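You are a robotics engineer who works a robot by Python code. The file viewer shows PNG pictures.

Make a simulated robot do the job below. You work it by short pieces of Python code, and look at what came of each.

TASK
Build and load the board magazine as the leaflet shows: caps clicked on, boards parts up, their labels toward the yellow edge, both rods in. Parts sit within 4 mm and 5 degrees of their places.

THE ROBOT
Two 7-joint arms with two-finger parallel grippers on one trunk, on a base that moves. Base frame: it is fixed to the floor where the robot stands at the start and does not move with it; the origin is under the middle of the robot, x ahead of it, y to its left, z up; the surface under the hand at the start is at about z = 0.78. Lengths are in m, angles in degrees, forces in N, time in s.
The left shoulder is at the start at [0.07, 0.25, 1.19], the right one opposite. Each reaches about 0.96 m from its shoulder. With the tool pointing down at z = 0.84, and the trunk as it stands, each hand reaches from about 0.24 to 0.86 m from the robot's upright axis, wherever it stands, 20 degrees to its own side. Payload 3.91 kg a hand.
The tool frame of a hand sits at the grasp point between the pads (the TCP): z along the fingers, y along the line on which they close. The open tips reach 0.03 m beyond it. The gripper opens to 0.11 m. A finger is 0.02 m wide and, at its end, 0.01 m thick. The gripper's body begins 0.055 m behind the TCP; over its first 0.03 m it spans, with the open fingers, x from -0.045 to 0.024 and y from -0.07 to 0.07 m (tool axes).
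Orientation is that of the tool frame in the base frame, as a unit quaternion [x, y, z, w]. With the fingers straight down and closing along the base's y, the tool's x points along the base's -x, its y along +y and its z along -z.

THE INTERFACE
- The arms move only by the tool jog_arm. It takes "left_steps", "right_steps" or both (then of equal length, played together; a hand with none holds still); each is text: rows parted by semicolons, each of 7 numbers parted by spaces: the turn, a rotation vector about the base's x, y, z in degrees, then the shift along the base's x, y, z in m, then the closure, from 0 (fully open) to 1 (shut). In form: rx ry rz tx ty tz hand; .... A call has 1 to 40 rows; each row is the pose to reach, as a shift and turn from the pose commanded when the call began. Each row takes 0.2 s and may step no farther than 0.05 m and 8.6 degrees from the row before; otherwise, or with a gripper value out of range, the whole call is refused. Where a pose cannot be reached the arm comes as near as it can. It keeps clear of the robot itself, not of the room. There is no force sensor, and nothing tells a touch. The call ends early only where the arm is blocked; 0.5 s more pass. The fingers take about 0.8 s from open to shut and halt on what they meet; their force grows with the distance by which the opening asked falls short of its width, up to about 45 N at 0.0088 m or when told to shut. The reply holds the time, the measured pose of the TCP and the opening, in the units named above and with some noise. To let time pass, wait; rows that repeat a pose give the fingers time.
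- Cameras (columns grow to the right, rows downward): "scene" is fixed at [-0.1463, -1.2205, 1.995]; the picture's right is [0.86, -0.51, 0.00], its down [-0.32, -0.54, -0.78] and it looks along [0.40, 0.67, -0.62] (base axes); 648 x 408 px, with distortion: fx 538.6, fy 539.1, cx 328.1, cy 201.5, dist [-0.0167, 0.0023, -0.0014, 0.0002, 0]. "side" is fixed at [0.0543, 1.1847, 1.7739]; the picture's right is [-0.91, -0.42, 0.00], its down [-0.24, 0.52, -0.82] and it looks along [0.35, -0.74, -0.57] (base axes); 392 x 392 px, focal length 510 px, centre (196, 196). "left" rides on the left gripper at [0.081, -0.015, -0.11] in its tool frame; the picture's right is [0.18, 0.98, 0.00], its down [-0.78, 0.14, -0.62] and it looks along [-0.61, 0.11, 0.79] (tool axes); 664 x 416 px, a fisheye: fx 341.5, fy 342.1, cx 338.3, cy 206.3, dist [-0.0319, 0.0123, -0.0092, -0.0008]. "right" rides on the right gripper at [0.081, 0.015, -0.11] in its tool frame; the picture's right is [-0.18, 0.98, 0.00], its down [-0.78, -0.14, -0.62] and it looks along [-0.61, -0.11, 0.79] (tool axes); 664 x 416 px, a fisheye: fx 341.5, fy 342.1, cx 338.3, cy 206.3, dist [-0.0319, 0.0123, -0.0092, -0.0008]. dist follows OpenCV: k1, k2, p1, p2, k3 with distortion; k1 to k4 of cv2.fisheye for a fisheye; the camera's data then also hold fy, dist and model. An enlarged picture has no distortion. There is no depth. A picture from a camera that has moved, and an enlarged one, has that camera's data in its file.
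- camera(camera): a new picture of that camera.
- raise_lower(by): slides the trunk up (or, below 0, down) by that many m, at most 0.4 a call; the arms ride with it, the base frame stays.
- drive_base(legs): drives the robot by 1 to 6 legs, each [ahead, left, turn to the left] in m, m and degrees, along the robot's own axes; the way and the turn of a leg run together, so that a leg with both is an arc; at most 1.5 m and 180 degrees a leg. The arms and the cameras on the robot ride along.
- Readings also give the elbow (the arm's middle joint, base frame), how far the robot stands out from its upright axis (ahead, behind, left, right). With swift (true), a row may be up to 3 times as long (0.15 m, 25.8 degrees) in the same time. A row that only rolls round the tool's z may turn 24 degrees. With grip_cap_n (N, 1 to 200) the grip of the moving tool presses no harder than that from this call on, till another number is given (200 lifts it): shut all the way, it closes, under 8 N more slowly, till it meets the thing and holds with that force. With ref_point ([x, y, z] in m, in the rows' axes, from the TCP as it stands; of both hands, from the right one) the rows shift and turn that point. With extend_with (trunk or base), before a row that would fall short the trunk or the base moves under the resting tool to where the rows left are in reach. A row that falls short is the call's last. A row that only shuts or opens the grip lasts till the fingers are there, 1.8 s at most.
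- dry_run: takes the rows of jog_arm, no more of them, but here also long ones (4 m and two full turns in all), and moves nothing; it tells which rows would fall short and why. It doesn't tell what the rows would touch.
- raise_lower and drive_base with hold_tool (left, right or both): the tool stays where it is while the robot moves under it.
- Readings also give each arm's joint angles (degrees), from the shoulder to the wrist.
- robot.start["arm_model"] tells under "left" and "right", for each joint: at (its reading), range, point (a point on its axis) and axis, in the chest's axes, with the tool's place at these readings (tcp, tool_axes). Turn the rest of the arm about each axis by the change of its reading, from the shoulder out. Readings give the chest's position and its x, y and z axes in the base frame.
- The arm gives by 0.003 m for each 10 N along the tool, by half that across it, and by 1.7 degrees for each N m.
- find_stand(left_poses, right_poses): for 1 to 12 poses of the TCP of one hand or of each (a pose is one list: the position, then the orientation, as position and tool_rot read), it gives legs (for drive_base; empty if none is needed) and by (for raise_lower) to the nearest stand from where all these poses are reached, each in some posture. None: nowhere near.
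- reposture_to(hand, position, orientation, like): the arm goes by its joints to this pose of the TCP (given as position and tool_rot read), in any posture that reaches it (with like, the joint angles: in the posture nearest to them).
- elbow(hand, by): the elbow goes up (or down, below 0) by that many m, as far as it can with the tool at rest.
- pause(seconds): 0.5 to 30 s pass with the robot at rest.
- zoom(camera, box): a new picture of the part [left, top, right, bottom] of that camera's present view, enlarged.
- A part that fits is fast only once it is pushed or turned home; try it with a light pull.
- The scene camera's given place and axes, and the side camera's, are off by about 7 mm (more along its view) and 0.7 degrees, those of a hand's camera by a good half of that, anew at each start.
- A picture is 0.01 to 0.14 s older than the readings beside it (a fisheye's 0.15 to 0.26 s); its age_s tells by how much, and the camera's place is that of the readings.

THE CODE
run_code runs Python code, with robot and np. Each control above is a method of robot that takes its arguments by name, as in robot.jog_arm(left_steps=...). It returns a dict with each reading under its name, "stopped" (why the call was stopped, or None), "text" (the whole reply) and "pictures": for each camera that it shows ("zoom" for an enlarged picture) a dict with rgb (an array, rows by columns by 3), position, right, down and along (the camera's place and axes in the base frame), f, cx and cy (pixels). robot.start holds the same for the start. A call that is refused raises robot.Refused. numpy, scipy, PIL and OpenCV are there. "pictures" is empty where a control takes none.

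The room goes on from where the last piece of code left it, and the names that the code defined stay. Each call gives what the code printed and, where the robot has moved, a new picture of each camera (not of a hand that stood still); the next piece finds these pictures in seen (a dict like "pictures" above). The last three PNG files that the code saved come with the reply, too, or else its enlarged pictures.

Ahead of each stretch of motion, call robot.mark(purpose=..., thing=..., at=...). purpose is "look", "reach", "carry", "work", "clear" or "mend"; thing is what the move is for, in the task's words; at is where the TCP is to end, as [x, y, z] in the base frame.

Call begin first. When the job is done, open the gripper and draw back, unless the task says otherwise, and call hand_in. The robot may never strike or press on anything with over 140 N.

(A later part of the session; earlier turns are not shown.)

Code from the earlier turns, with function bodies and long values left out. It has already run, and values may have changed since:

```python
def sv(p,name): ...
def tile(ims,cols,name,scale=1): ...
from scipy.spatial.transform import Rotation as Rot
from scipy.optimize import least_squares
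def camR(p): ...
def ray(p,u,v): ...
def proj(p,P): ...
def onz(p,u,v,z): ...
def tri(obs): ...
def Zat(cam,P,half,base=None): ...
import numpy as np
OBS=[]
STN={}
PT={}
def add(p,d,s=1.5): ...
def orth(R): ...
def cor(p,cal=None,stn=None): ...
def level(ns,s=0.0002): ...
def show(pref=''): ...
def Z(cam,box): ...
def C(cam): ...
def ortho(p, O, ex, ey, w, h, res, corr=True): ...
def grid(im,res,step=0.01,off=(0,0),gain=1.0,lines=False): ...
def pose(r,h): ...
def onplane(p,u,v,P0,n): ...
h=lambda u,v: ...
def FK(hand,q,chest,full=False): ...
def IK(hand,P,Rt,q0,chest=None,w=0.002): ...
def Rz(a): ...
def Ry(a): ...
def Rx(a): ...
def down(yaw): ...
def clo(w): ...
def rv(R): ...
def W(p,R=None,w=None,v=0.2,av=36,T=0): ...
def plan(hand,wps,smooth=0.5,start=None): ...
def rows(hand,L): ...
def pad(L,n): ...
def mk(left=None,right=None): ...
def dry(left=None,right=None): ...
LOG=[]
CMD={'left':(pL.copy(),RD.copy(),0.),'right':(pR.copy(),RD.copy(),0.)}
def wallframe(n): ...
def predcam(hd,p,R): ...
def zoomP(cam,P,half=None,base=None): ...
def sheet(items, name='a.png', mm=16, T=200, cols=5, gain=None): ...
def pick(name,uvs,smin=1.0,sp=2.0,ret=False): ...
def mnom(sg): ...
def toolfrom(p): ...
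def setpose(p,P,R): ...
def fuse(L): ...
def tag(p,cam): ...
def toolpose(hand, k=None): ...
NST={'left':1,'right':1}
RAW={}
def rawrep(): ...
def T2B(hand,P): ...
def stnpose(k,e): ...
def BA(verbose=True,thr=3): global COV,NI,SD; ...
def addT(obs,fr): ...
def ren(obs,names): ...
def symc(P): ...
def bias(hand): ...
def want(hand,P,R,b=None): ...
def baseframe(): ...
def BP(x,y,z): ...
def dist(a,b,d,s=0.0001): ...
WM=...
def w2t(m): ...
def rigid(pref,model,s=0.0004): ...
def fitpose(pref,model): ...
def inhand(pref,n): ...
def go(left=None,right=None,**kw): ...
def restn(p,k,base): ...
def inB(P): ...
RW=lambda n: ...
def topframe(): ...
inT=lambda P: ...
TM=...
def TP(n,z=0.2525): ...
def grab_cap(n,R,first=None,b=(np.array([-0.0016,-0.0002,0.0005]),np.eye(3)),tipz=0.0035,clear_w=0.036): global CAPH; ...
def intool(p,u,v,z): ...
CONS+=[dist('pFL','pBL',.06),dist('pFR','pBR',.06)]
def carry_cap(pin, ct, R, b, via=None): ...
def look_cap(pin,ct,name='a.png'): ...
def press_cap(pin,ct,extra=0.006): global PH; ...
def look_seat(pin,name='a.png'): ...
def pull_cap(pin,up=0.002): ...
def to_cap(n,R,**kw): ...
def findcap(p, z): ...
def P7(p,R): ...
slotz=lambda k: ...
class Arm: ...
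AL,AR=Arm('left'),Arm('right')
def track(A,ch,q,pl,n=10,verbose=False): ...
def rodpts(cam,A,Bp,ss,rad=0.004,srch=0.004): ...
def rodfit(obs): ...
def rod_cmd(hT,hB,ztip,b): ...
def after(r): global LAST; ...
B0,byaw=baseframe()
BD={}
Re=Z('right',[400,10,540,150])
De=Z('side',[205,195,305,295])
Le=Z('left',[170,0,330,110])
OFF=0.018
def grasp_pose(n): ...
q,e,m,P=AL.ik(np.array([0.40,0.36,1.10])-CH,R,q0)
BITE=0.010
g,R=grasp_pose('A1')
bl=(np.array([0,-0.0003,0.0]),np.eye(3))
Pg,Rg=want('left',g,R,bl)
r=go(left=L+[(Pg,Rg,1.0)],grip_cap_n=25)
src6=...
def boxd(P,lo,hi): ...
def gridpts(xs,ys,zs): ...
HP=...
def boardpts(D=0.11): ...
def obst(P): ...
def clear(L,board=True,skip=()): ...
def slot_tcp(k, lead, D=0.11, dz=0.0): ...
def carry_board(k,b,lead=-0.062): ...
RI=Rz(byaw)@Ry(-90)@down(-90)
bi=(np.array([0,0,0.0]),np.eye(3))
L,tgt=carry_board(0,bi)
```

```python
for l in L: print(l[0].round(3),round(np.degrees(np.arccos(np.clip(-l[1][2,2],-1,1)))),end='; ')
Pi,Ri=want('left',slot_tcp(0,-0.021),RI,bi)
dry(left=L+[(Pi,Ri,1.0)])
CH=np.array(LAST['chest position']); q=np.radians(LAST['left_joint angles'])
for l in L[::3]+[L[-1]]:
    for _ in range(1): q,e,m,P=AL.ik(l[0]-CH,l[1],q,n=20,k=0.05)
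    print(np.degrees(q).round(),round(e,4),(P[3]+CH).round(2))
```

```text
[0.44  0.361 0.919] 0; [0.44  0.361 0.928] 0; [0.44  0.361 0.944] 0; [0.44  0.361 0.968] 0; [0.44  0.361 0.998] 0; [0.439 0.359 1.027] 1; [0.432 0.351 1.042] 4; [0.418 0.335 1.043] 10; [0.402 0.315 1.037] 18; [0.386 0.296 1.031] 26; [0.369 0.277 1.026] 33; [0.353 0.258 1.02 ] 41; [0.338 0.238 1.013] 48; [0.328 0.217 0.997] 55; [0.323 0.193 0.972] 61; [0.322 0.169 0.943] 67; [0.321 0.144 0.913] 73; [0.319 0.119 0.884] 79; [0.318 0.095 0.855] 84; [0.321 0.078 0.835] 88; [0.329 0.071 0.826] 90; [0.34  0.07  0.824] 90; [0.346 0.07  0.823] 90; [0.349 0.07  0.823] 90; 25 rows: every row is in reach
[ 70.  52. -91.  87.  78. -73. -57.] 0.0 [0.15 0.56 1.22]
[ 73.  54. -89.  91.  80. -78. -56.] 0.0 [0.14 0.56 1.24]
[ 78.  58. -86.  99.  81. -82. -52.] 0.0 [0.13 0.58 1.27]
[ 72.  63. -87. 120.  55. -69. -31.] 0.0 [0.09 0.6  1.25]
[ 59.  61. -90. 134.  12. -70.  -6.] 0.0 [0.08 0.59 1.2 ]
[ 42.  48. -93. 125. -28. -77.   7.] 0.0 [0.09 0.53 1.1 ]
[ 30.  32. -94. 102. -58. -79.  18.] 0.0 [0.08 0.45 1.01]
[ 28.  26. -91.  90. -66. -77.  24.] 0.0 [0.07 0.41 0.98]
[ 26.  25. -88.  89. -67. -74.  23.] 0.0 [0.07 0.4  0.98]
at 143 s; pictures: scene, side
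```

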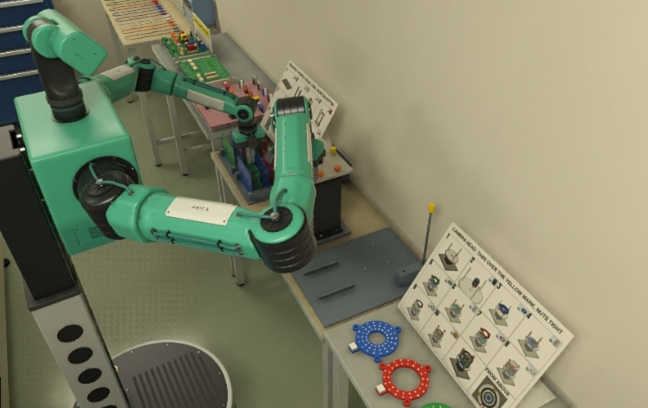

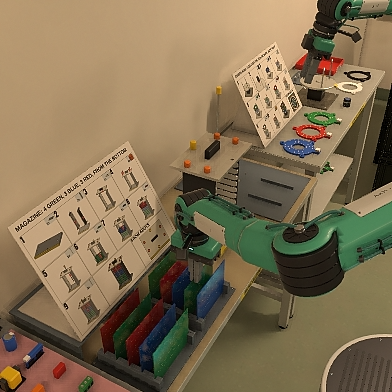

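```python
robot.mark(purpose='carry',thing='green board',at=tgt.tolist())
r=go(left=L); C('left')
def bcorn(D=0.11):
    z0=0.03-BITE
    return dict(oL=np.array([0.073-OFF,0,z0]),oR=np.array([-0.073-OFF,0,z0]),lL=np.array([0.073-OFF,0,z0+D]),lR=np.array([-0.073-OFF,0,z0+D]))
bc=bcorn()
sheet([(c_,'Tb0'+n,T2B('left',p)) for c_ in('right','side','left') for n,p in bc.items()]+[('right',n) for n in ['b_holeF','b_cFL','b_cFR','P_rR']]+[('left',n) for n in ['b_cFL','b_cFR','b_holeF','L_fBL']],'a.png',mm=24,cols=4)
sv(Z('left',[240,0,440,200]),'b.png')
```

```text
left t 149.1 at [0.3486 0.069  0.8234] err mm [-0.2 -0.6  0.5] deg [0.06 0.28 0.02] w 0.0007 q [37.1, 24.3, -103.3, 89.6, -57.9, -84.0, 27.7]
out of view left b_cFL
at 149 s; pictures: scene, left, side, a.png, b.png
```

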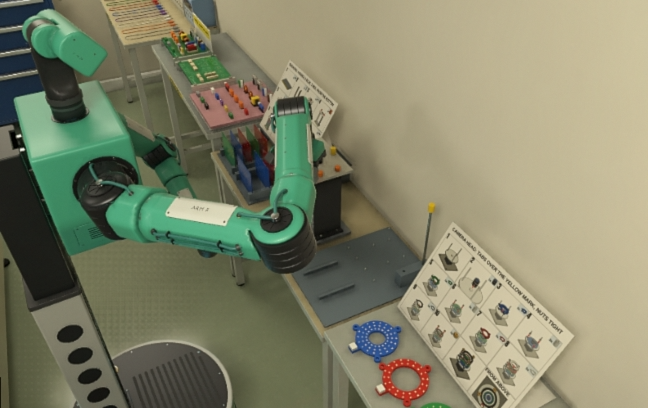

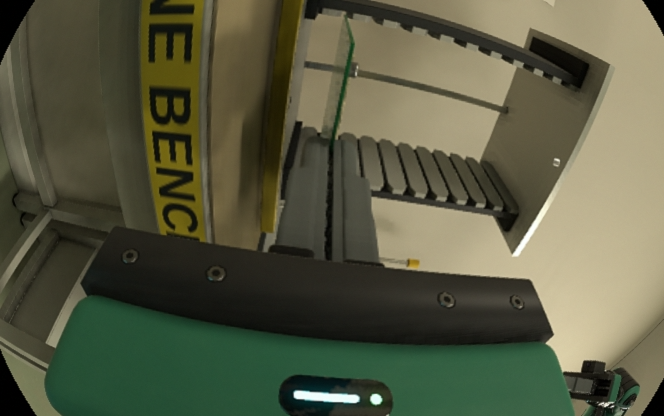

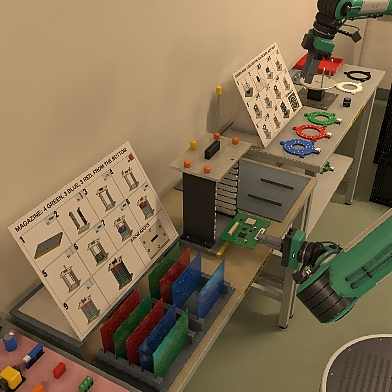

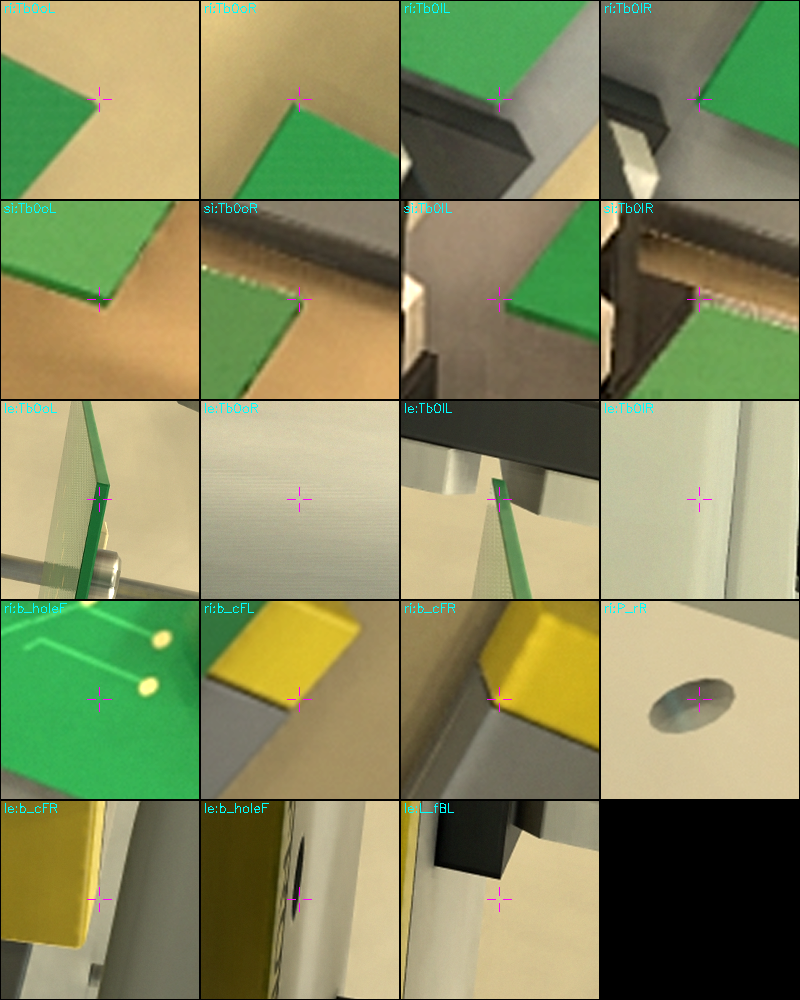

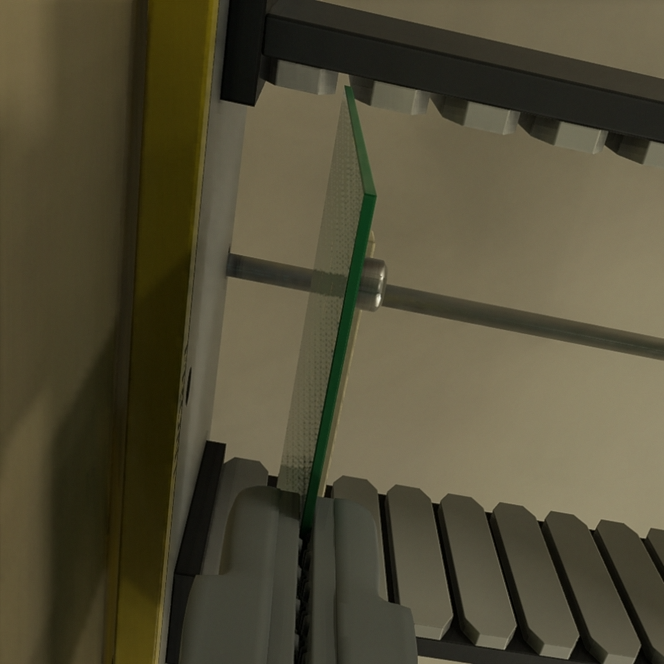

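```python
k=('left',NST['left'])
for n,p in bc.items(): PT['Tb0'+n]=p+[0,0.0008,0]
addT(pick('a.png',[(99,106),(297,104),(497,103),(698,104),(106,296),(304,303),(506,302),(699,298),(109,485),(503,479)],ret=True),k)
pick('a.png',[(292,709),(497,707),(692,705),(298,880),(500,879)])
for n in ['fBLb','fFLb']: pass
sheet([('left',n) for n in ['P_c1','P_c3','L_fBLb','R_fBL','R_fBLb','k2']]+[('left','rb',PT['P_rR']-[0,0,0.008]),('left','b_holeB')],'a.png',mm=24,cols=4)
```

```text
at 149 s; pictures: a.png
```

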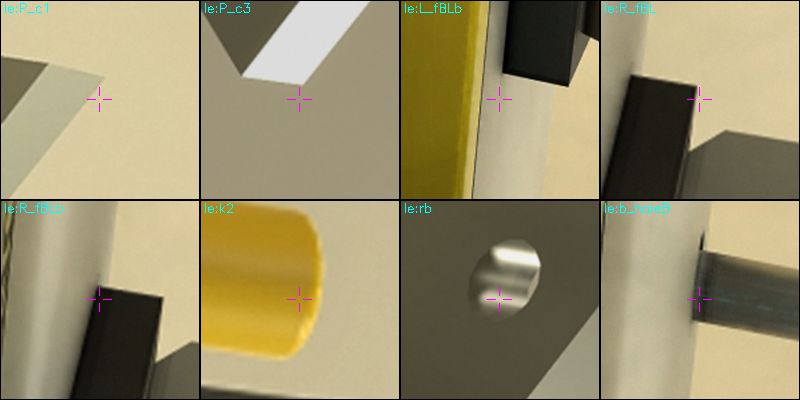

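```python
for n in WM:
    for pf in('L_','R_'):
        if pf+n not in {o[0] for o in OBS}:
            t_,R_=fitpose(pf,WM); PT[pf+n]=t_+R_@np.array(WM[n])
pick('a.png',[(105,77),(304,85),(504,73),(696,86),(99,285),(701,286)])
def rebuild_rigid():
    global CONS
    keep=[c for c in CONS if getattr(c,'__qualname__','').find('rigid')<0]
    used={o[0] for o in OBS}
    CONS[:]=keep+[rigid(pf,M,s) for pf,M,s in RIG if sum(pf+n in used for n in M)>=3]
BM=dict(oL=(0.073,0,-0.055),oR=(-0.073,0,-0.055),lL=(0.073,0,0.055),lR=(-0.073,0,0.055))
RIG=[('Tw1',WM,0.0004),('Tw2',WM,0.0004),('L_',WM,0.0004),('R_',WM,0.0004),('u_',TM,0.0002),('Tt',TM,0.0002),('P_',TM,0.0002)]
rebuild_rigid()
BA(); B0,byaw=baseframe(); print(B0,byaw)
for n in bc: print(n,PT['Tb0'+n]*1000,inB(T2B('left',PT['Tb0'+n])))
print(bias('left')[0],rv(bias('left')[1]))
for pf in('L_','R_'):
    t_,R_=fitpose(pf,WM)
    print(pf,[inB(t_+R_@np.array(m)) for m in [(-.05,.0155,0.028),(.05,.0155,0.028),(-.05,.0155,0.226),(.05,.0155,0.226)]])
```

```text
cost 348.4 dof 921
left [4.33 0.99 3.18] [-0.195  0.205 -0.061] sd [0.12 0.33 0.39] [0.045 0.038 0.035]
right [ 0.18  1.29 -5.17] [0.054 0.511 0.407] sd [0.12 0.33 0.39] [0.043 0.04  0.037]
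scene [-6.86 -2.99 -9.87] [ 0.481 -0.181 -0.057] sd [1.45 1.24 1.07] [0.041 0.048 0.037]
side [-0.97  2.55 -0.68] [-0.004 -0.105 -0.341] sd [0.97 0.97 0.89] [0.037 0.038 0.037]
  big A3r ('right', 3) [-2.5  4.9]
[0.5398 0.0419 0.7951] -2.9643896127068716
oL [56.4129  0.7775 19.7591] [-172.9   72.5   29.3]
oR [-89.3204  -0.3184  20.0511] [-172.4  -73.2   27.9]
lL [ 56.7452  -0.0268 129.7216] [-62.9  73.   28.1]
lR [-89.244   -0.0065 130.0922] [-62.3 -73.   27.8]
[-0.0005 -0.0017  0.0007] [0.2057 0.0556 0.1315]
L_ [array([49.7, 74.5, 27.9]), array([-50.3,  74.8,  27.8]), array([ 49.6,  73.8, 225.9]), array([-50.4,  74.1, 225.8])]
R_ [array([-50. , -75.1,  27.9]), array([ 50. , -75.2,  28. ]), array([-50. , -74.7, 225.9]), array([ 50. , -74.7, 226. ])]
at 149 s; pictures: none, as the robot has not moved
```

```python
p0,R0,_=CMD['left']; ex=Rz(byaw)[:,0]; ey=Rz(byaw)[:,1]; ez=np.array([0,0,1.])
p1=p0+ex*0.006+ez*0.0006; p2=p0+ex*0.042+ez*0.0006
robot.mark(purpose='work',thing='green board',at=p2.tolist())
r=go(left=plan('left',[W(p1,v=0.03),W(p2,v=0.03)],smooth=0.4)); C('left')
sv(Z('left',[260,0,420,160]),'a.png'); sv(Z('right',[385,50,505,170]),'b.png')
sheet([('side','Tb0'+n,T2B('left',PT['Tb0'+n])) for n in ('oL','oR')]+[('side','b_cFL'),('side','b_cFR')],'c.png',mm=24,cols=4)
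```

```text
left t 151.5 at [0.3793 0.0604 0.8222] err mm [-11.5  -7.1  -1.3] deg [-0.05  0.4  -0.21] w 0.0007 q [39.1, 22.8, -102.4, 85.9, -55.9, -80.5, 29.1]
at 152 s; pictures: scene, left, side, a.png, b.png, c.png
```

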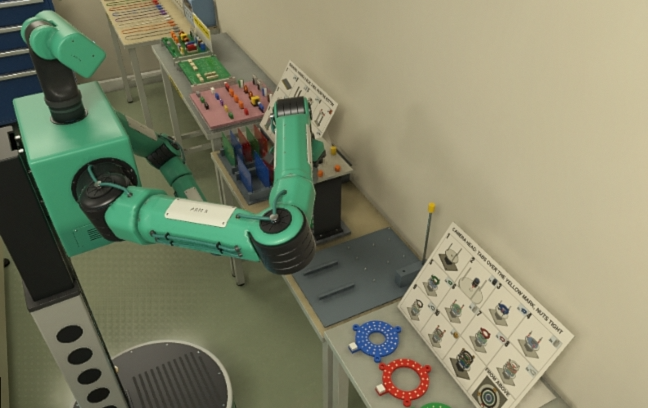

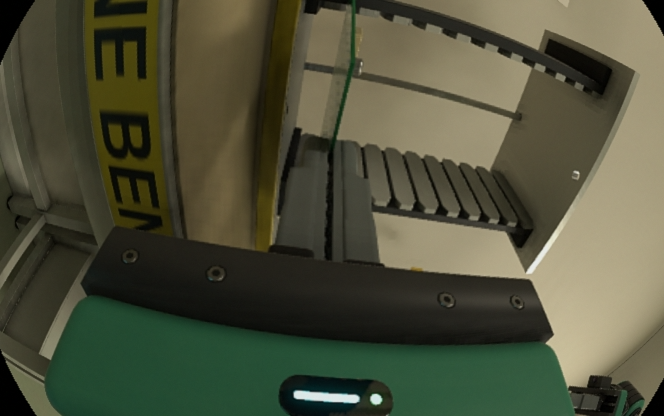

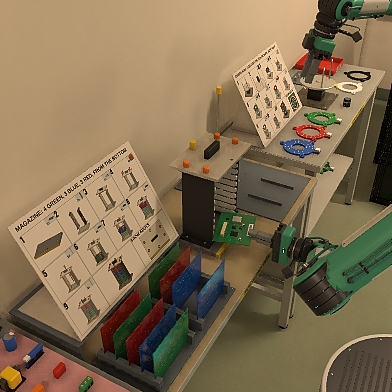

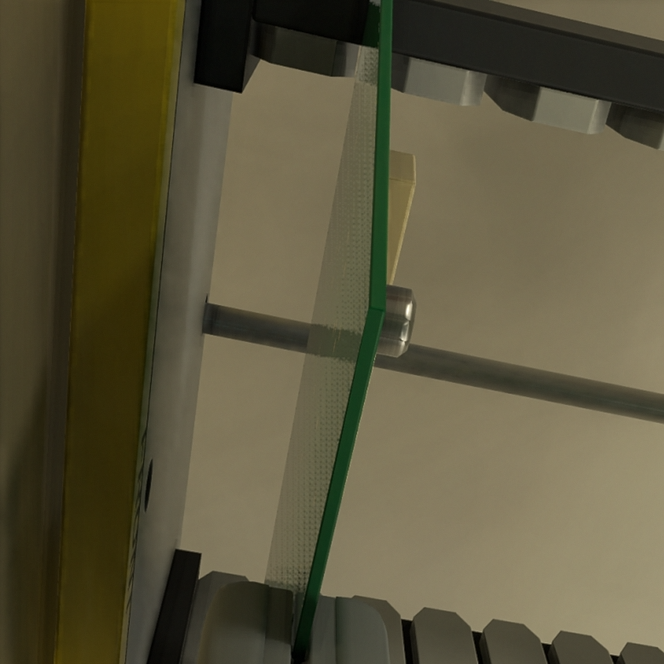

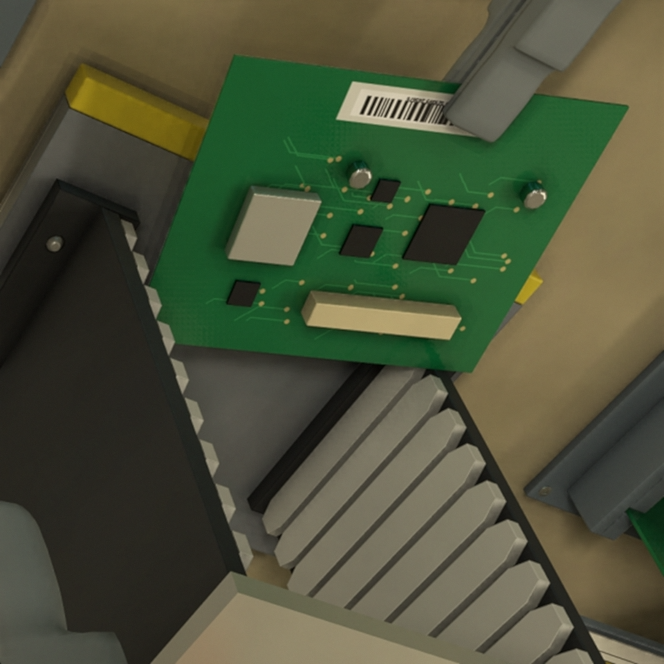

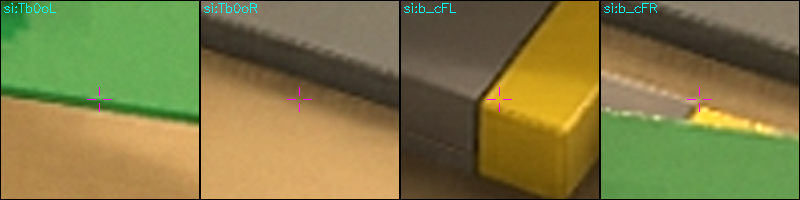

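```python
print(LAST['text'])
sheet([('side',n) for n in ['b_cFL','L_hF','L_hB','L_fBR','P_c1','P_c2','P_c3','P_c4','P_rR','s_tFL']]+[('scene',n) for n in ['P_c1','P_c2','P_c4','P_rL','b_cBR']]+[('right',n) for n in ['b_cFR','R_hF','P_rR','P_c3','s_kFR']],'a.png',mm=30,cols=5)
sv(Z('side',[250,205,340,295]),'b.png')
sv(Z('left',[310,0,390,80]),'c.png')
```

```text
time_s: 151.5
left_position: [0.3793, 0.0604, 0.8222]
left_tool_rot: [0.515, 0.488, 0.484, 0.512]
left_grip_width: 0.0007
left_joint angles: [39.1, 22.8, -102.4, 85.9, -55.9, -80.5, 29.1]
left_elbow: [0.1353, 0.3878, 1.0153]
right_position: [0.358, -0.233, 1.2301]
right_tool_rot: [-0.255, 0.959, 0.032, 0.119]
right_grip_width: 0.0356
right_joint angles: [104.3, 56.3, -90.1, 118.5, -85.1, 84.6, -147.1]
right_elbow: [0.1332, -0.5722, 1.3674]
left joints allow a turn about the tool's z of: [220.0, -150.0]
trunk travel left (down, up): [-0.746, 0.194]
robot x, y, heading: [-0.1676, 0.0, 0.0]
stands out: [0.579, 0.29, 0.463, 0.644]
chest position: [-0.1675, -0.0037, 1.3103]
chest axes: [[1.0, -0.0003, -0.001], [0.0003, 1.0, 0.002], [0.001, -0.002, 1.0]]
at 152 s; pictures: a.png, b.png, c.png
```

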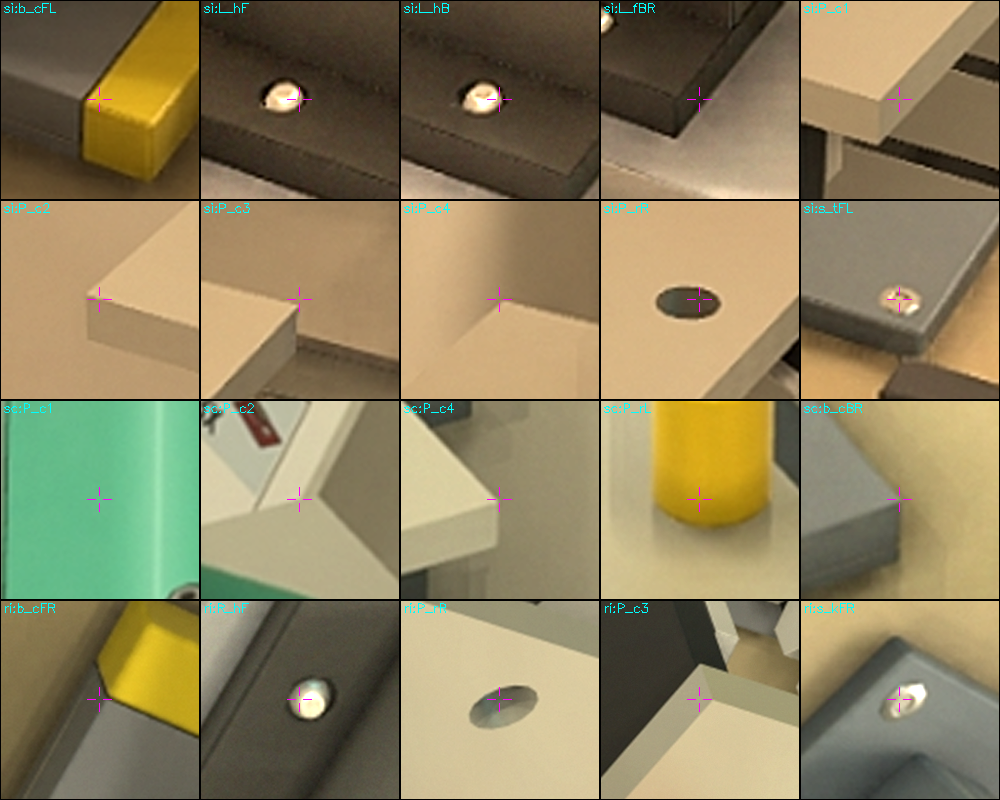

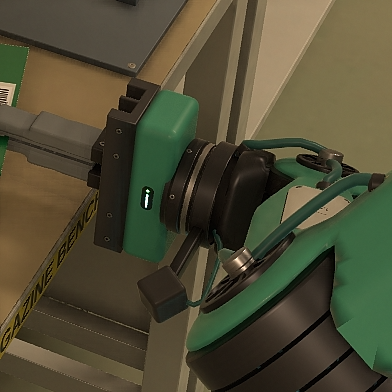

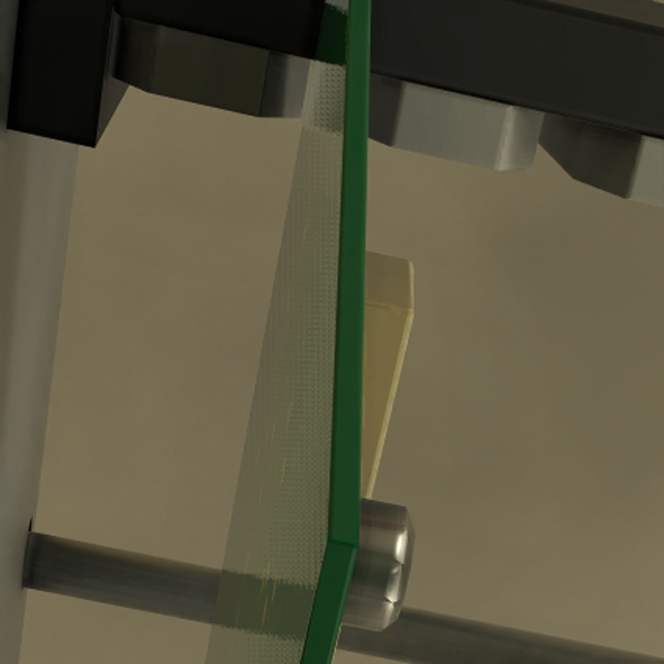

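```python
obM=pick('a.png',[(84,98),(283,97),(483,97),(678,93),(880,99),(87,293),(297,306),(501,299),(688,302),(898,299),(312,491),(497,500),(898,499),(109,698),(309,699),(504,707),(707,700),(904,700)],ret=True)
Rb_=Z('right',[385,50,505,170])
cs={n:onz(cor(Rb_),*uv,B0[2]+0.0285) for n,uv in dict(oR=(234,56),oL=(628,105),lL=(472,372)).items()}
cs['lR']=cs['oR']+cs['lL']-cs['oL']
for n,p in cs.items(): print(n,inB(p),((p-toolpose('left')[0])@toolpose('left')[1]*1000).round(1))
d=cs['lL']-cs['oL']; print(np.degrees(np.arctan2(d[1],d[0]))-byaw,np.linalg.norm(d),np.linalg.norm(cs['oL']-cs['oR']))
print('tcp',inB(toolpose('left')[0]),'cmd',inB(CMD['left'][0]))
```

```text
oR [-121.4  -77.6   28.5] [-88.2   1.3  40. ]
oL [-158.6   63.2   28.5] [52.4  1.2  2.2]
lL [-52.5  90.9  28.5] [ 80.6   1.9 108.2]
lR [-15.3 -49.9  28.5] [-60.1   2.  146. ]
14.64401715294714 0.10968062593834366 0.14566863995155704
tcp [-161.    10.8   27.4] cmd [-150.2   17.8   28.4]
at 152 s; pictures: 926_zoom.png
```

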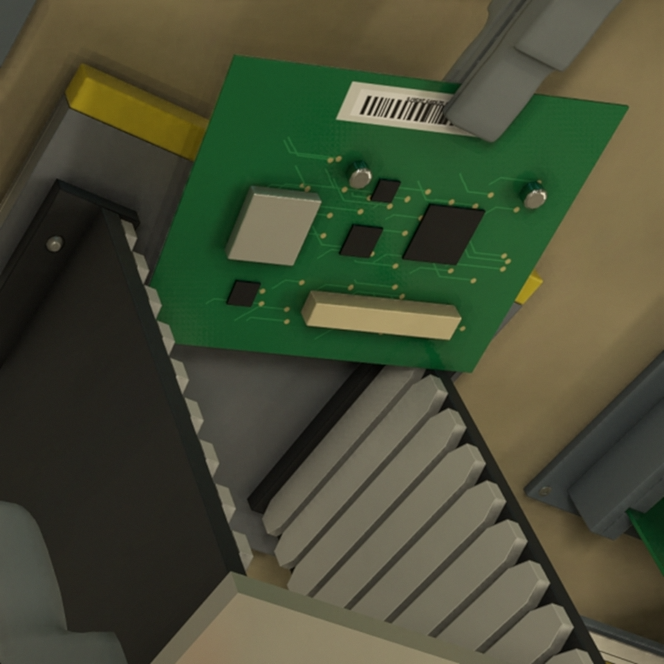

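```python
p0,R0,_=CMD['left']
end=p0-ex*0.064
robot.mark(purpose='mend',thing='green board',at=end.tolist())
r=go(left=plan('left',[W(p0-ex*0.02,v=0.03),W(end,v=0.05)],smooth=0.4)); C('left'); print(r['chest position'])
# magazine model in its own frame, from the fit before it slid
MG={n:(PT[n]-B0)@Rz(byaw) for n in PT if n.startswith(('b_','L_','R_','P_')) }
for pf in('L_','R_'):
    t_,R_=fitpose(pf,WM)
    for n in WM:
        if pf+n not in {o[0] for o in OBS}: MG[pf+n]=(t_+R_@np.array(WM[n])-B0)@Rz(byaw)
t_,R_=fitpose('P_',TM)
for n in TM: MG['P_'+n]=(t_+R_@np.array(TM[n])-B0)@Rz(byaw)
B00,byaw0=B0.copy(),byaw
src7='''
BIH=np.zeros(6)  # board in hand: x,y,z of its centre and small turns, in the tool frame
def bpt(n,bih=None):
    b=BIH if bih is None else bih
    m=np.array(BM[n])+[0,0.0008,0]
    return b[:3]+Rot.from_rotvec(b[3:]).as_matrix()@m
def wp(n):
    if n in BM: return T2B('left',bpt(n))
    if n in MG: return BP(*MG[n])
    return PT[n]
def sh(spec,name='a.png',**kw): sheet([(c,n,wp(n)) for c,ns in spec for n in ns],name,**kw)
def solve(obs,sm=(0.0003,0.1),sb=(0.002,1.0),verbose=True):
    global B0,byaw,BIH,ex,ey
    kl,kr=('left',NST['left']),('right',NST['right']); C('left'); C('right')
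    stn=sorted({o[1]['stn'] for o in obs if o[1]['cam'] in('left','right')}|{kl})
    def un(x): return x[:3],x[3:9],{s:x[9+6*i:15+6*i] for i,s in enumerate(stn)}
    sig=np.r_[sm[0],sm[0],np.radians(sm[1]),sb[0],0.0004,sb[0],np.radians([0.4,sb[1],0.3]),np.tile(np.repeat([0.0009,np.radians(0.1)],3),len(stn))]
    def f(x):
        m,db,S=un(x); r=[]
        for n,p,u,v,s in obs:
            if n in BM: P,R=stnpose(kl,S[kl]); X=P+R@bpt(n,BIH+db)
            elif n in MG: X=B0+[m[0],m[1],0]+Rz(byaw+np.degrees(m[2]))@MG[n]
            else: X=PT[n]
            q=cor(p,None,S.get(p['stn'],np.zeros(6))); dep=(X-q['position'])@q['along']
            r.append((proj(q,X)[0]-[u,v])*dep/q['f']/0.0003)
        return np.r_[np.ravel(r),x/sig]
    s=least_squares(f,np.zeros(len(sig)),x_scale=0.001,loss='soft_l1',f_scale=2.5); m,db,S=un(s.x)
    e=s.fun[:2*len(obs)].reshape(-1,2)*0.3
    for o,ee in zip(obs,e):
        if np.linalg.norm(ee)>0.7: print('  res mm',o[0],o[1]['cam'],ee.round(1))
    B0=B0+[m[0],m[1],0]; byaw=byaw+np.degrees(m[2]); BIH=BIH+db; ex,ey=Rz(byaw)[:,0],Rz(byaw)[:,1]
    for k in stn: STN[k]=S[k].copy()
    if verbose:
        print('rms',np.sqrt((e**2).mean()).round(2),'magazine',B0,round(byaw,2),'moved',(m[:2]*1000).round(1),round(np.degrees(m[2]),2),'BIH',(BIH[:3]*1000).round(1),np.degrees(BIH[3:]).round(2))
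        print({n:inB(wp(n)).tolist() for n in BM},'bias',(bias('left')[0]*1000).round(1),rv(bias('left')[1]).round(2))
'''
exec(src7)
BIH=np.array([-0.0038,0,0.0741,0,np.radians(14.6),0])
solve(obM,sm=(0.005,2))
sh([('right',['oL','oR','lL','lR','b_cFR','b_cFL','R_hF','P_rR','P_c3','s_kFR','k2','R_fFR']),('side',['oL','oR','lL','lR','b_cFL','L_hF','L_hB','P_c1','P_c2','P_c3','P_rR']),('left',['oL','P_c1','P_c3','L_fBL','R_fBL']),('scene',['P_c4','b_cBR'])],mm=30,cols=6)
```

```text
left t 153.9 at [0.3273 0.0712 0.8233] err mm [ 0.4  0.4 -0.2] deg [0.12 0.23 0.19] w 0.0006 q [36.4, 25.1, -104.9, 92.0, -58.7, -86.6, 27.1]
[-0.1629, -0.0012, 1.3101]
  res mm L_fBR side [0.6 1. ]
  res mm P_c2 scene [0.3 0.8]
rms 0.31 magazine [0.541  0.0426 0.7951] -3.62 moved [1.1 0.7] -0.66 BIH [-3.8  0.  74.1] [ 0.  14.6  0. ]
{'oL': [-213.8, 68.3, 29.3], 'oR': [-174.9, -72.4, 28.8], 'lL': [-107.8, 97.6, 29.0], 'lR': [-68.9, -43.1, 28.5]} bias [-0.   0.7 -0. ] [0.19 0.16 0.18]
at 154 s; pictures: scene, left, side, a.png
```

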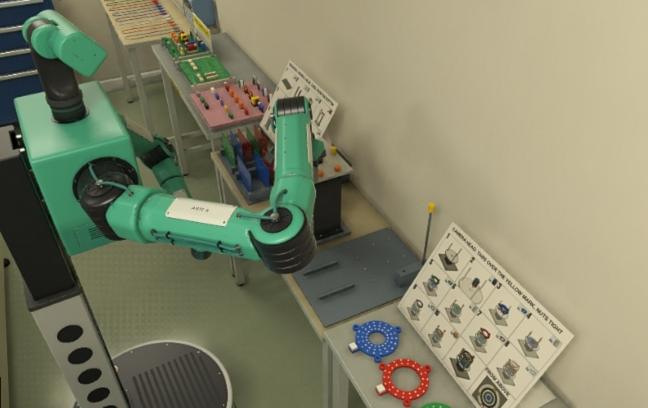

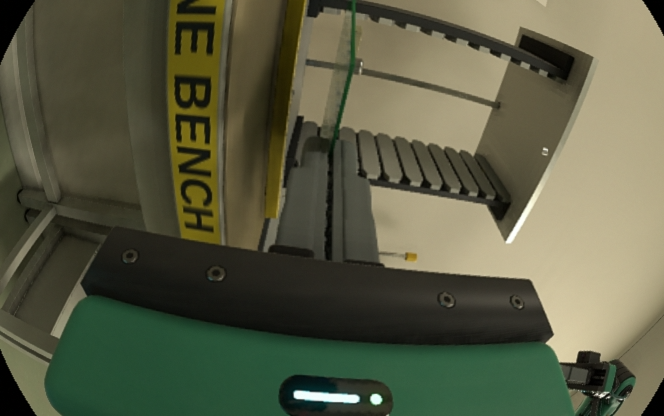

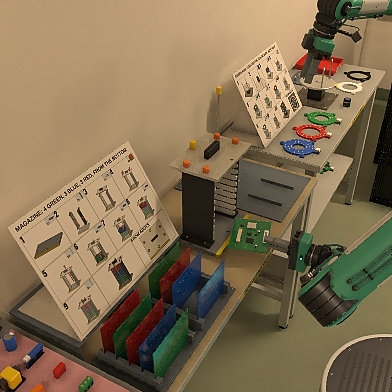

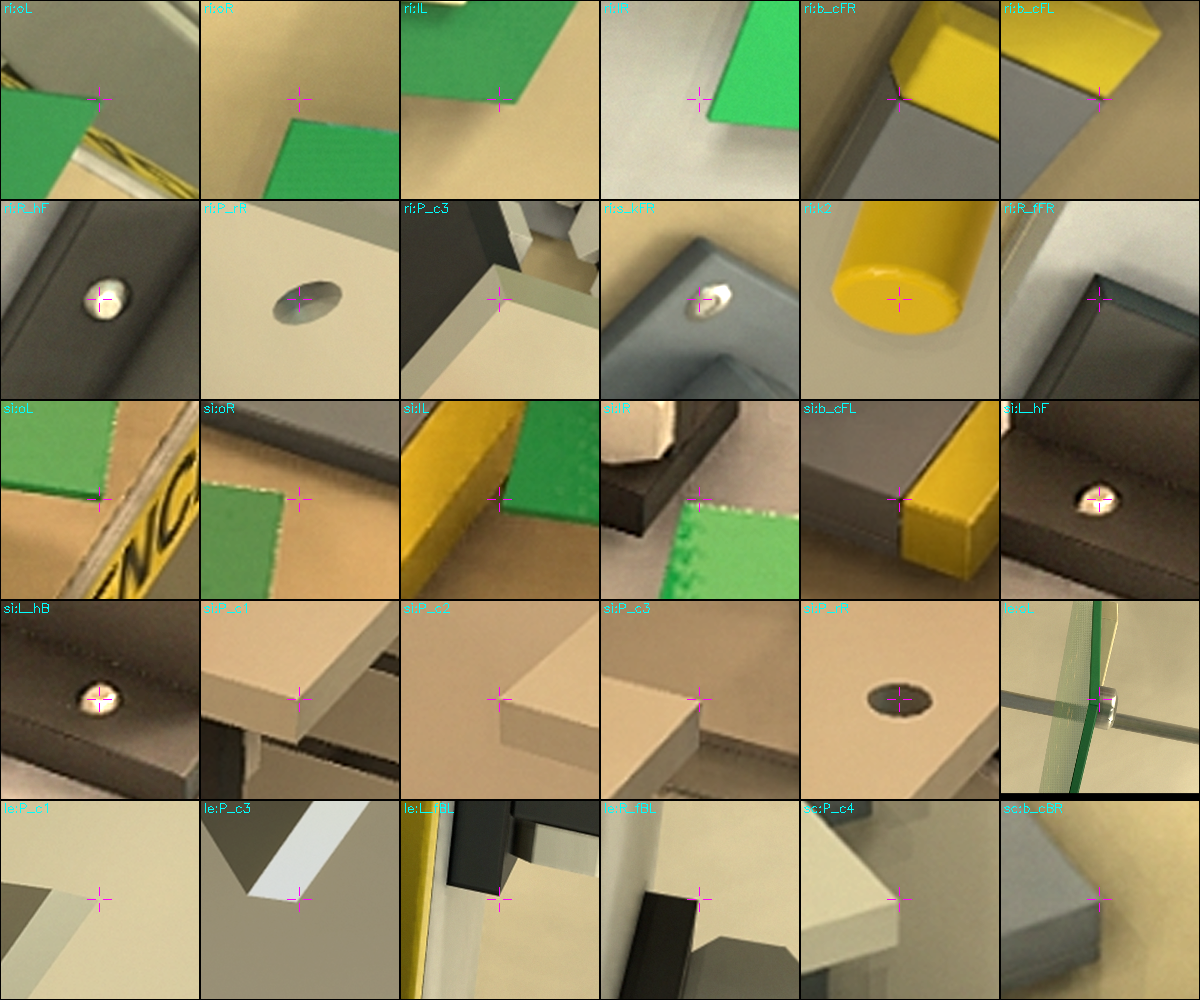

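```python
ob=pick('a.png',[(100,100),(293,120),(515,104),(708,121),(901,98),(1102,99),(105,299),(307,303),(505,300),(708,302),(896,305),(1101,299),(104,495),(283,494),(503,508),(683,502),(902,499),(1098,499),(99,699),(299,699),(500,702),(701,706),(900,700),(1099,704),(98,900),(297,902),(499,895),(697,901),(898,900),(1101,900)],ret=True)
solve(ob,sm=(0.001,0.3),sb=(0.004,3))
print('tcp',inB(toolpose('left')[0]))
for e in LOG[-5:]:
    k_,c_,p_,R_,r_=e; print(k_,c_[0],(p_-c_[0])*1000,r_['chest position'],r_['left_joint angles'])
rawrep() if 0 else None
for k_ in [k_ for k_ in RAW if k_[0]=='left'][-5:]:
    a,b,c=RAW[k_]; print(k_,'cam-cmd',np.round((a[0]-c[0])*1000,1),'read-cmd',np.round((b[0]-c[0])*1000,1),'fit-cmd',np.round((toolpose('left',k_)[0]-c[0])*1000,1))
```

```text
res mm P_c3 side [ 0.1 -0.9]
rms 0.25 magazine [0.5408 0.0426 0.7951] -3.69 moved [-0.2 -0. ] -0.07 BIH [-2.9  0.  75. ] [-0.01 15.75  0.02]
{'oL': [-213.9, 67.4, 29.5], 'oR': [-172.0, -72.5, 29.1], 'lL': [-108.5, 99.0, 29.3], 'lR': [-66.6, -40.9, 28.8]} bias [0.  0.5 0.2] [0.18 0.18 0.1 ]
tcp [-215.3   14.9   28.6]
right [ 0.53 -0.23  1.11] [-0.7 -0.9 -0.2] [0.0042, -0.0003, 1.1902] [81.8, 85.1, -68.6, 135.5, -92.1, 71.8, -157.9]
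left [0.4401 0.3606 0.9156] [ 1.2504 -0.3064  0.7705] [-0.1633, 0.0014, 1.3104] [70.9, 52.6, -92.5, 87.6, 78.9, -72.2, -56.9]
left [0.3488 0.0696 0.8229] [-0.248  -0.6368  0.5472] [-0.1645, -0.0001, 1.3122] [37.1, 24.3, -103.3, 89.6, -57.9, -84.0, 27.7]
left [0.3908 0.0675 0.8235] [-11.4918  -7.0647  -1.2528] [-0.1675, -0.0037, 1.3103] [39.1, 22.8, -102.4, 85.9, -55.9, -80.5, 29.1]
left [0.3269 0.0708 0.8235] [ 0.4226  0.4255 -0.1528] [-0.1629, -0.0012, 1.3101] [36.4, 25.1, -104.9, 92.0, -58.7, -86.6, 27.1]
('left', 46) cam-cmd [-1.  -0.8 -0.6] read-cmd [ 0.2 -0.5 -0.2] fit-cmd [-0.4 -0.7 -0.4]
('left', 47) cam-cmd [0.9 0.5 0.5] read-cmd [ 1.3 -0.3  0.8] fit-cmd [1.1 0.1 0.6]
('left', 48) cam-cmd [0.1 0.1 0.2] read-cmd [-0.2 -0.6  0.5] fit-cmd [-0.5 -1.7  0.7]
('left', 49) cam-cmd [-10.9  -5.8  -0.7] read-cmd [-11.5  -7.1  -1.3] fit-cmd [-11.2  -6.4  -1. ]
('left', 50) cam-cmd [-0.4  1.   0.1] read-cmd [ 0.4  0.4 -0.2] fit-cmd [0.  0.5 0.2]
at 154 s; pictures: none, as the robot has not moved
```

```python
RB0=Ry(-90)@down(-90)
def hand_for(psi,xL,yL,z,b,bih=None):
    bih=BIH if bih is None else bih
    Rb=Rz(byaw+psi)@RB0; Pb=BP(xL/1000,yL/1000,z)-Rb@np.array(BM['lL'])
    Rt=Rb@Rot.from_rotvec(bih[3:]).as_matrix().T
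    return want('left',Pb-Rt@bih[:3],Rt,b)
def edge_clear(L,b):
    pts=gridpts([-.024,.024],[-.0555],[-.055]); m=[]
    for p,R,_ in L:
        Q=((pts@(R@b[1]).T+p+b[0])-B00)@Rz(byaw0); m.append(((-0.2015+Q[:,1]*0.018)-Q[:,0]).min())
    return np.round(np.array(m)*1000,1)
b_=bias('left'); z0=slotz(0)
wA=hand_for(-3,-57,71,z0,b_)
LA=plan('left',[W(*wA,v=0.04,av=15)],smooth=0.4)
for l in LA: print([inB(l[0]+l[1]@bpt(n))[:2].tolist() for n in('lL','lR')],end=' ')
seqE=[(-3,-47,71),(-3,-45.5,74.2),(-3,-39,73.9),(0,-36,73)]
LE=plan('left',[W(*hand_for(*s,z0,b_),v=0.018,av=8) for s in seqE],smooth=0.2,start=LA[-1])
print(); print(edge_clear(LA+LE,b_)); dry(left=LA+LE)
```

```text
[[-106.1, 97.2], [-66.4, -43.3]] [[-100.1, 94.6], [-65.5, -47.2]] [[-92.2, 90.9], [-64.6, -52.5]] [[-84.5, 87.0], [-64.0, -57.5]] [[-77.2, 83.0], [-63.8, -62.4]] [[-70.1, 78.8], [-63.9, -67.0]] [[-63.3, 74.5], [-64.3, -71.5]] [[-58.5, 71.3], [-64.8, -74.6]] [[-56.9, 70.1], [-65.0, -75.7]] 
[66.8 63.3 57.7 52.1 46.3 40.3 34.3 29.8 28.2 26.5 23.2 20.  17.6 15.5
 12.4  9.9  8.6  7.4  6.8]
19 rows: every row is in reach
at 154 s; pictures: scene, side
```

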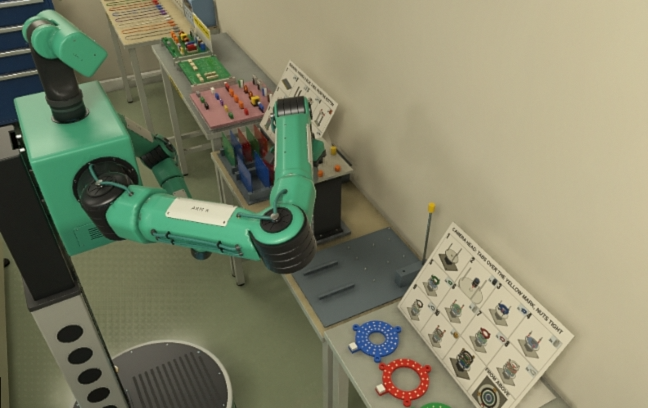

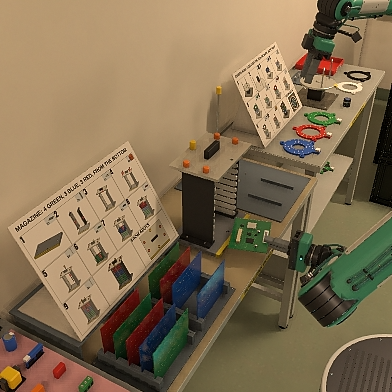

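```python
robot.mark(purpose='mend',thing='green board',at=wA[0].tolist())
r=go(left=LA); C('left')
STD=[('right',['oL','oR','lL','lR','b_cFR','P_rR']),('side',['oL','oR','lL','lR','b_cFL','P_c1']),('left',['oL','lL','P_c1','P_c3','L_fBL','R_fBL'])]
sh(STD,mm=24,cols=6)
```

```text
left t 156.2 at [0.3581 0.0823 0.8224] err mm [ 1.   0.6 -0.4] deg [0.07 0.14 0.24] w 0.0006 q [44.4, 31.3, -111.6, 90.9, -67.2, -68.6, 39.7]
out of view left lL
out of view left L_fBL
at 156 s; pictures: scene, left, side, a.png
```

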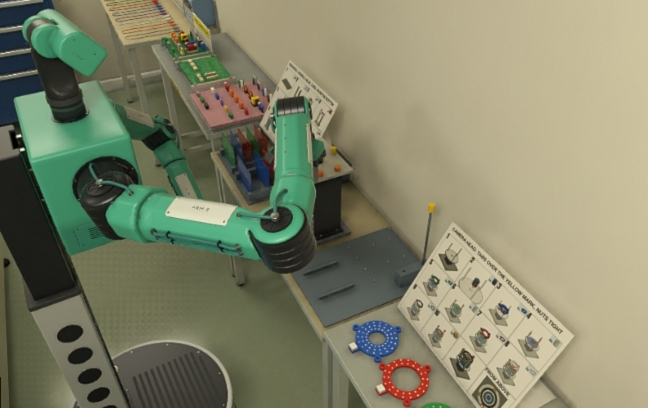

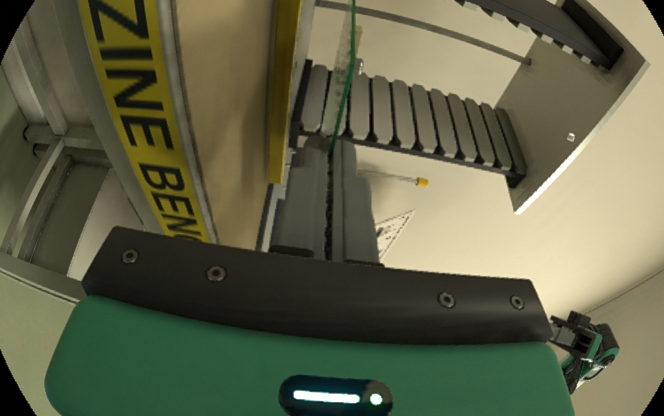

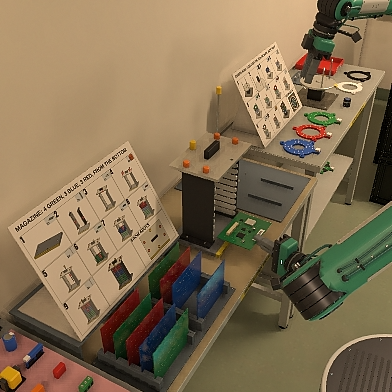

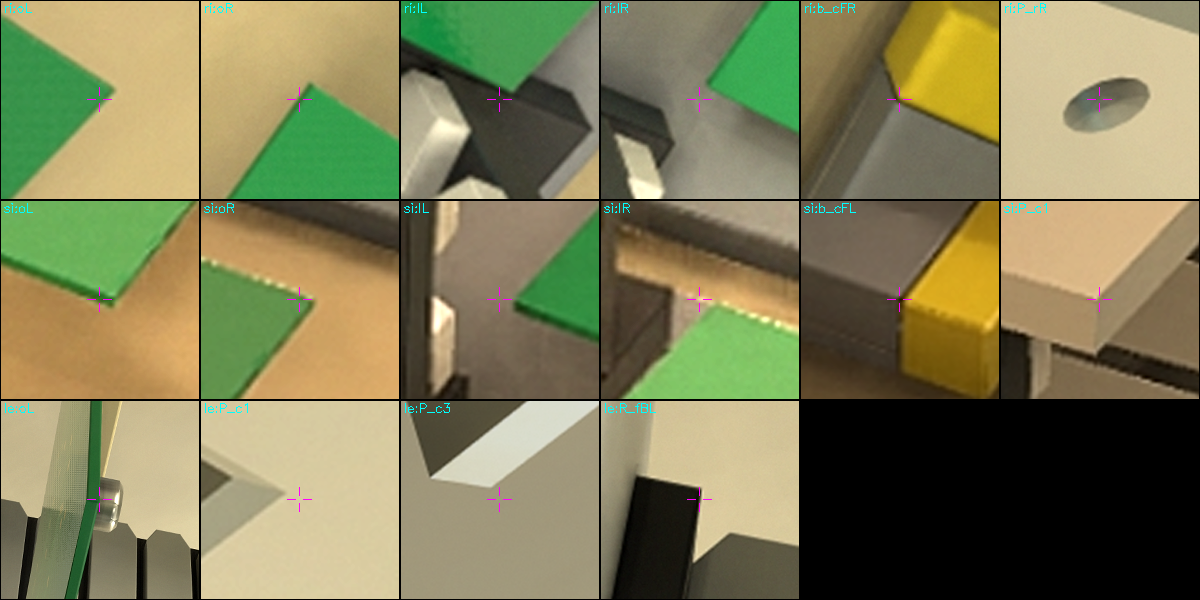

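```python
ob=pick('a.png',[(115,92),(310,85),(513,92),(708,86),(900,99),(1106,105),(113,298),(315,299),(515,302),(716,303),(902,299),(1098,299),(99,501),(286,493),(492,487),(701,489)],ret=True)
solve(ob,sb=(0.0003,0.2))
```

```text
rms 0.16 magazine [0.5407 0.0424 0.7951] -3.7 moved [-0.  -0.1] -0.01 BIH [-3.1 -0.1 75.1] [ 0.19 15.73  0.1 ]
{'oL': [-168.1, 76.6, 28.4], 'oR': [-175.8, -69.2, 28.4], 'lL': [-58.2, 70.7, 27.9], 'lR': [-66.0, -75.1, 28.0]} bias [-1.3  0.5 -0.3] [ 0.18  0.14 -0.03]
at 156 s; pictures: none, as the robot has not moved
```

```python
b_=bias('left')
LE=plan('left',[W(*hand_for(*s,z0,b_),v=0.018,av=8) for s in seqE],smooth=0.2); print(edge_clear(LE,b_))
robot.mark(purpose='work',thing='green board',at=LE[-1][0].tolist())
r=go(left=LE); C('left'); print(r['chest position'])
sh([('right',['oL','oR','lL','b_cFR']),('side',['oL','oR','lR','b_cFL'])],mm=24,cols=4)
sv(Z('right',[385,50,505,170]),'b.png')
```

```text
[27.7 24.3 20.8 17.9 16.  12.8 10.   8.6  7.3  6.7]
left t 158.6 at [0.3813 0.077  0.823 ] err mm [-0.1  1.3 -0.2] deg [-0.18 -0.   -0.06] w 0.0007 q [44.2, 29.1, -109.1, 87.8, -65.2, -68.5, 39.2]
[-0.1645, -0.001, 1.3127]
at 159 s; pictures: scene, left, side, a.png, b.png
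```

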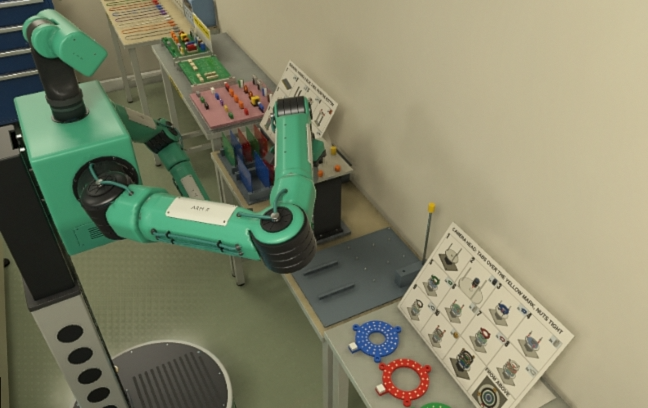

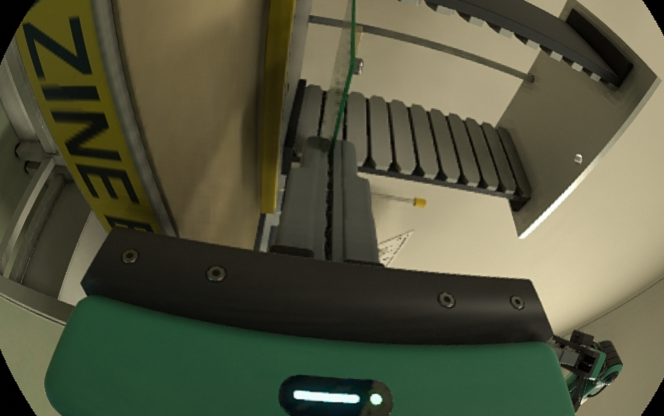

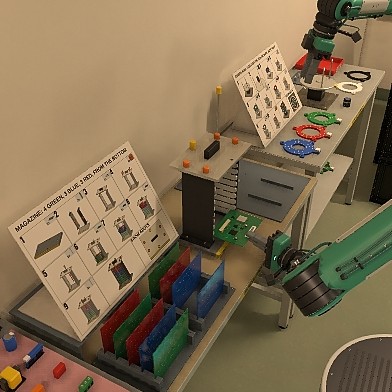

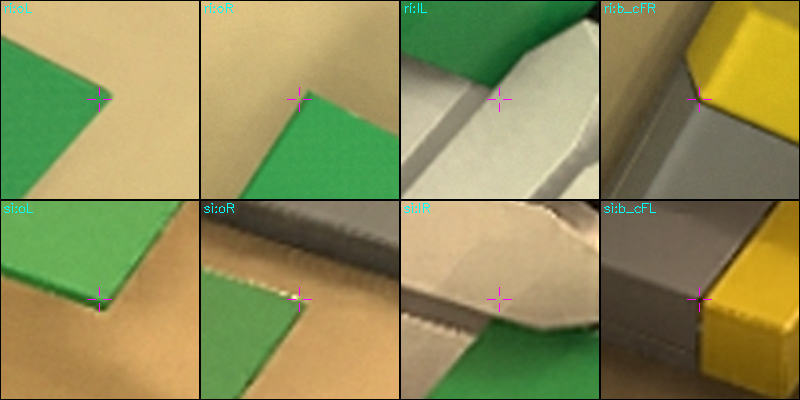

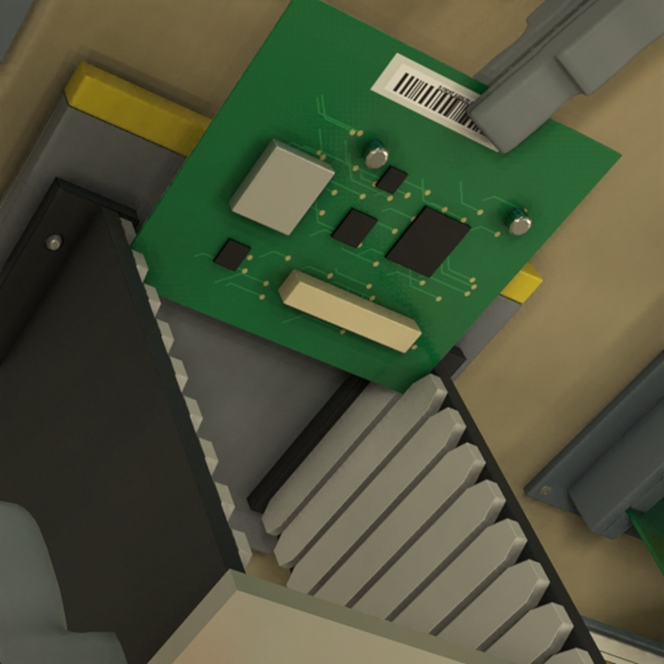

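```python
ob=pick('a.png',[(112,96),(309,93),(700,100),(105,301),(306,304),(701,299)],ret=True)
solve(ob,sb=(0.0003,0.2))
b_=bias('left'); p0,R0,_=CMD['left']; gp=np.array([0,0,0.0238]); G=p0+R0@gp
wp_=[W(G+ex*0.003*i-Rz(a)@R0@gp,Rz(a)@R0,av=14) for i,a in enumerate((4.1,8.2,12.3,16.4),1)]
R1=Rz(15.7)@R0; wp_.append(W(G+ex*0.0148-R1@gp,R1,v=0.015))
L=plan('left',wp_,smooth=0.3); print(edge_clear(L,b_),inB(G),inB(L[-1][0]))
```

```text
rms 0.04 magazine [0.5407 0.0423 0.7951] -3.67 moved [-0.  -0.1] 0.03 BIH [-3.1 -0.1 75. ] [ 0.24 15.71  0.23]
{'oL': [-145.4, 73.8, 29.2], 'oR': [-146.0, -72.2, 29.3], 'lL': [-35.4, 73.3, 29.5], 'lR': [-36.0, -72.7, 29.6]} bias [-0.7  1.1  0. ] [-0.03 -0.07 -0.15]
[5.9 5.9 5.7 5.4 5.  4.4 3.4 1.2 0.4] [-138.2   16.6   28.3] [-147.2   16.6   28.1]
at 159 s; pictures: none, as the robot has not moved
```

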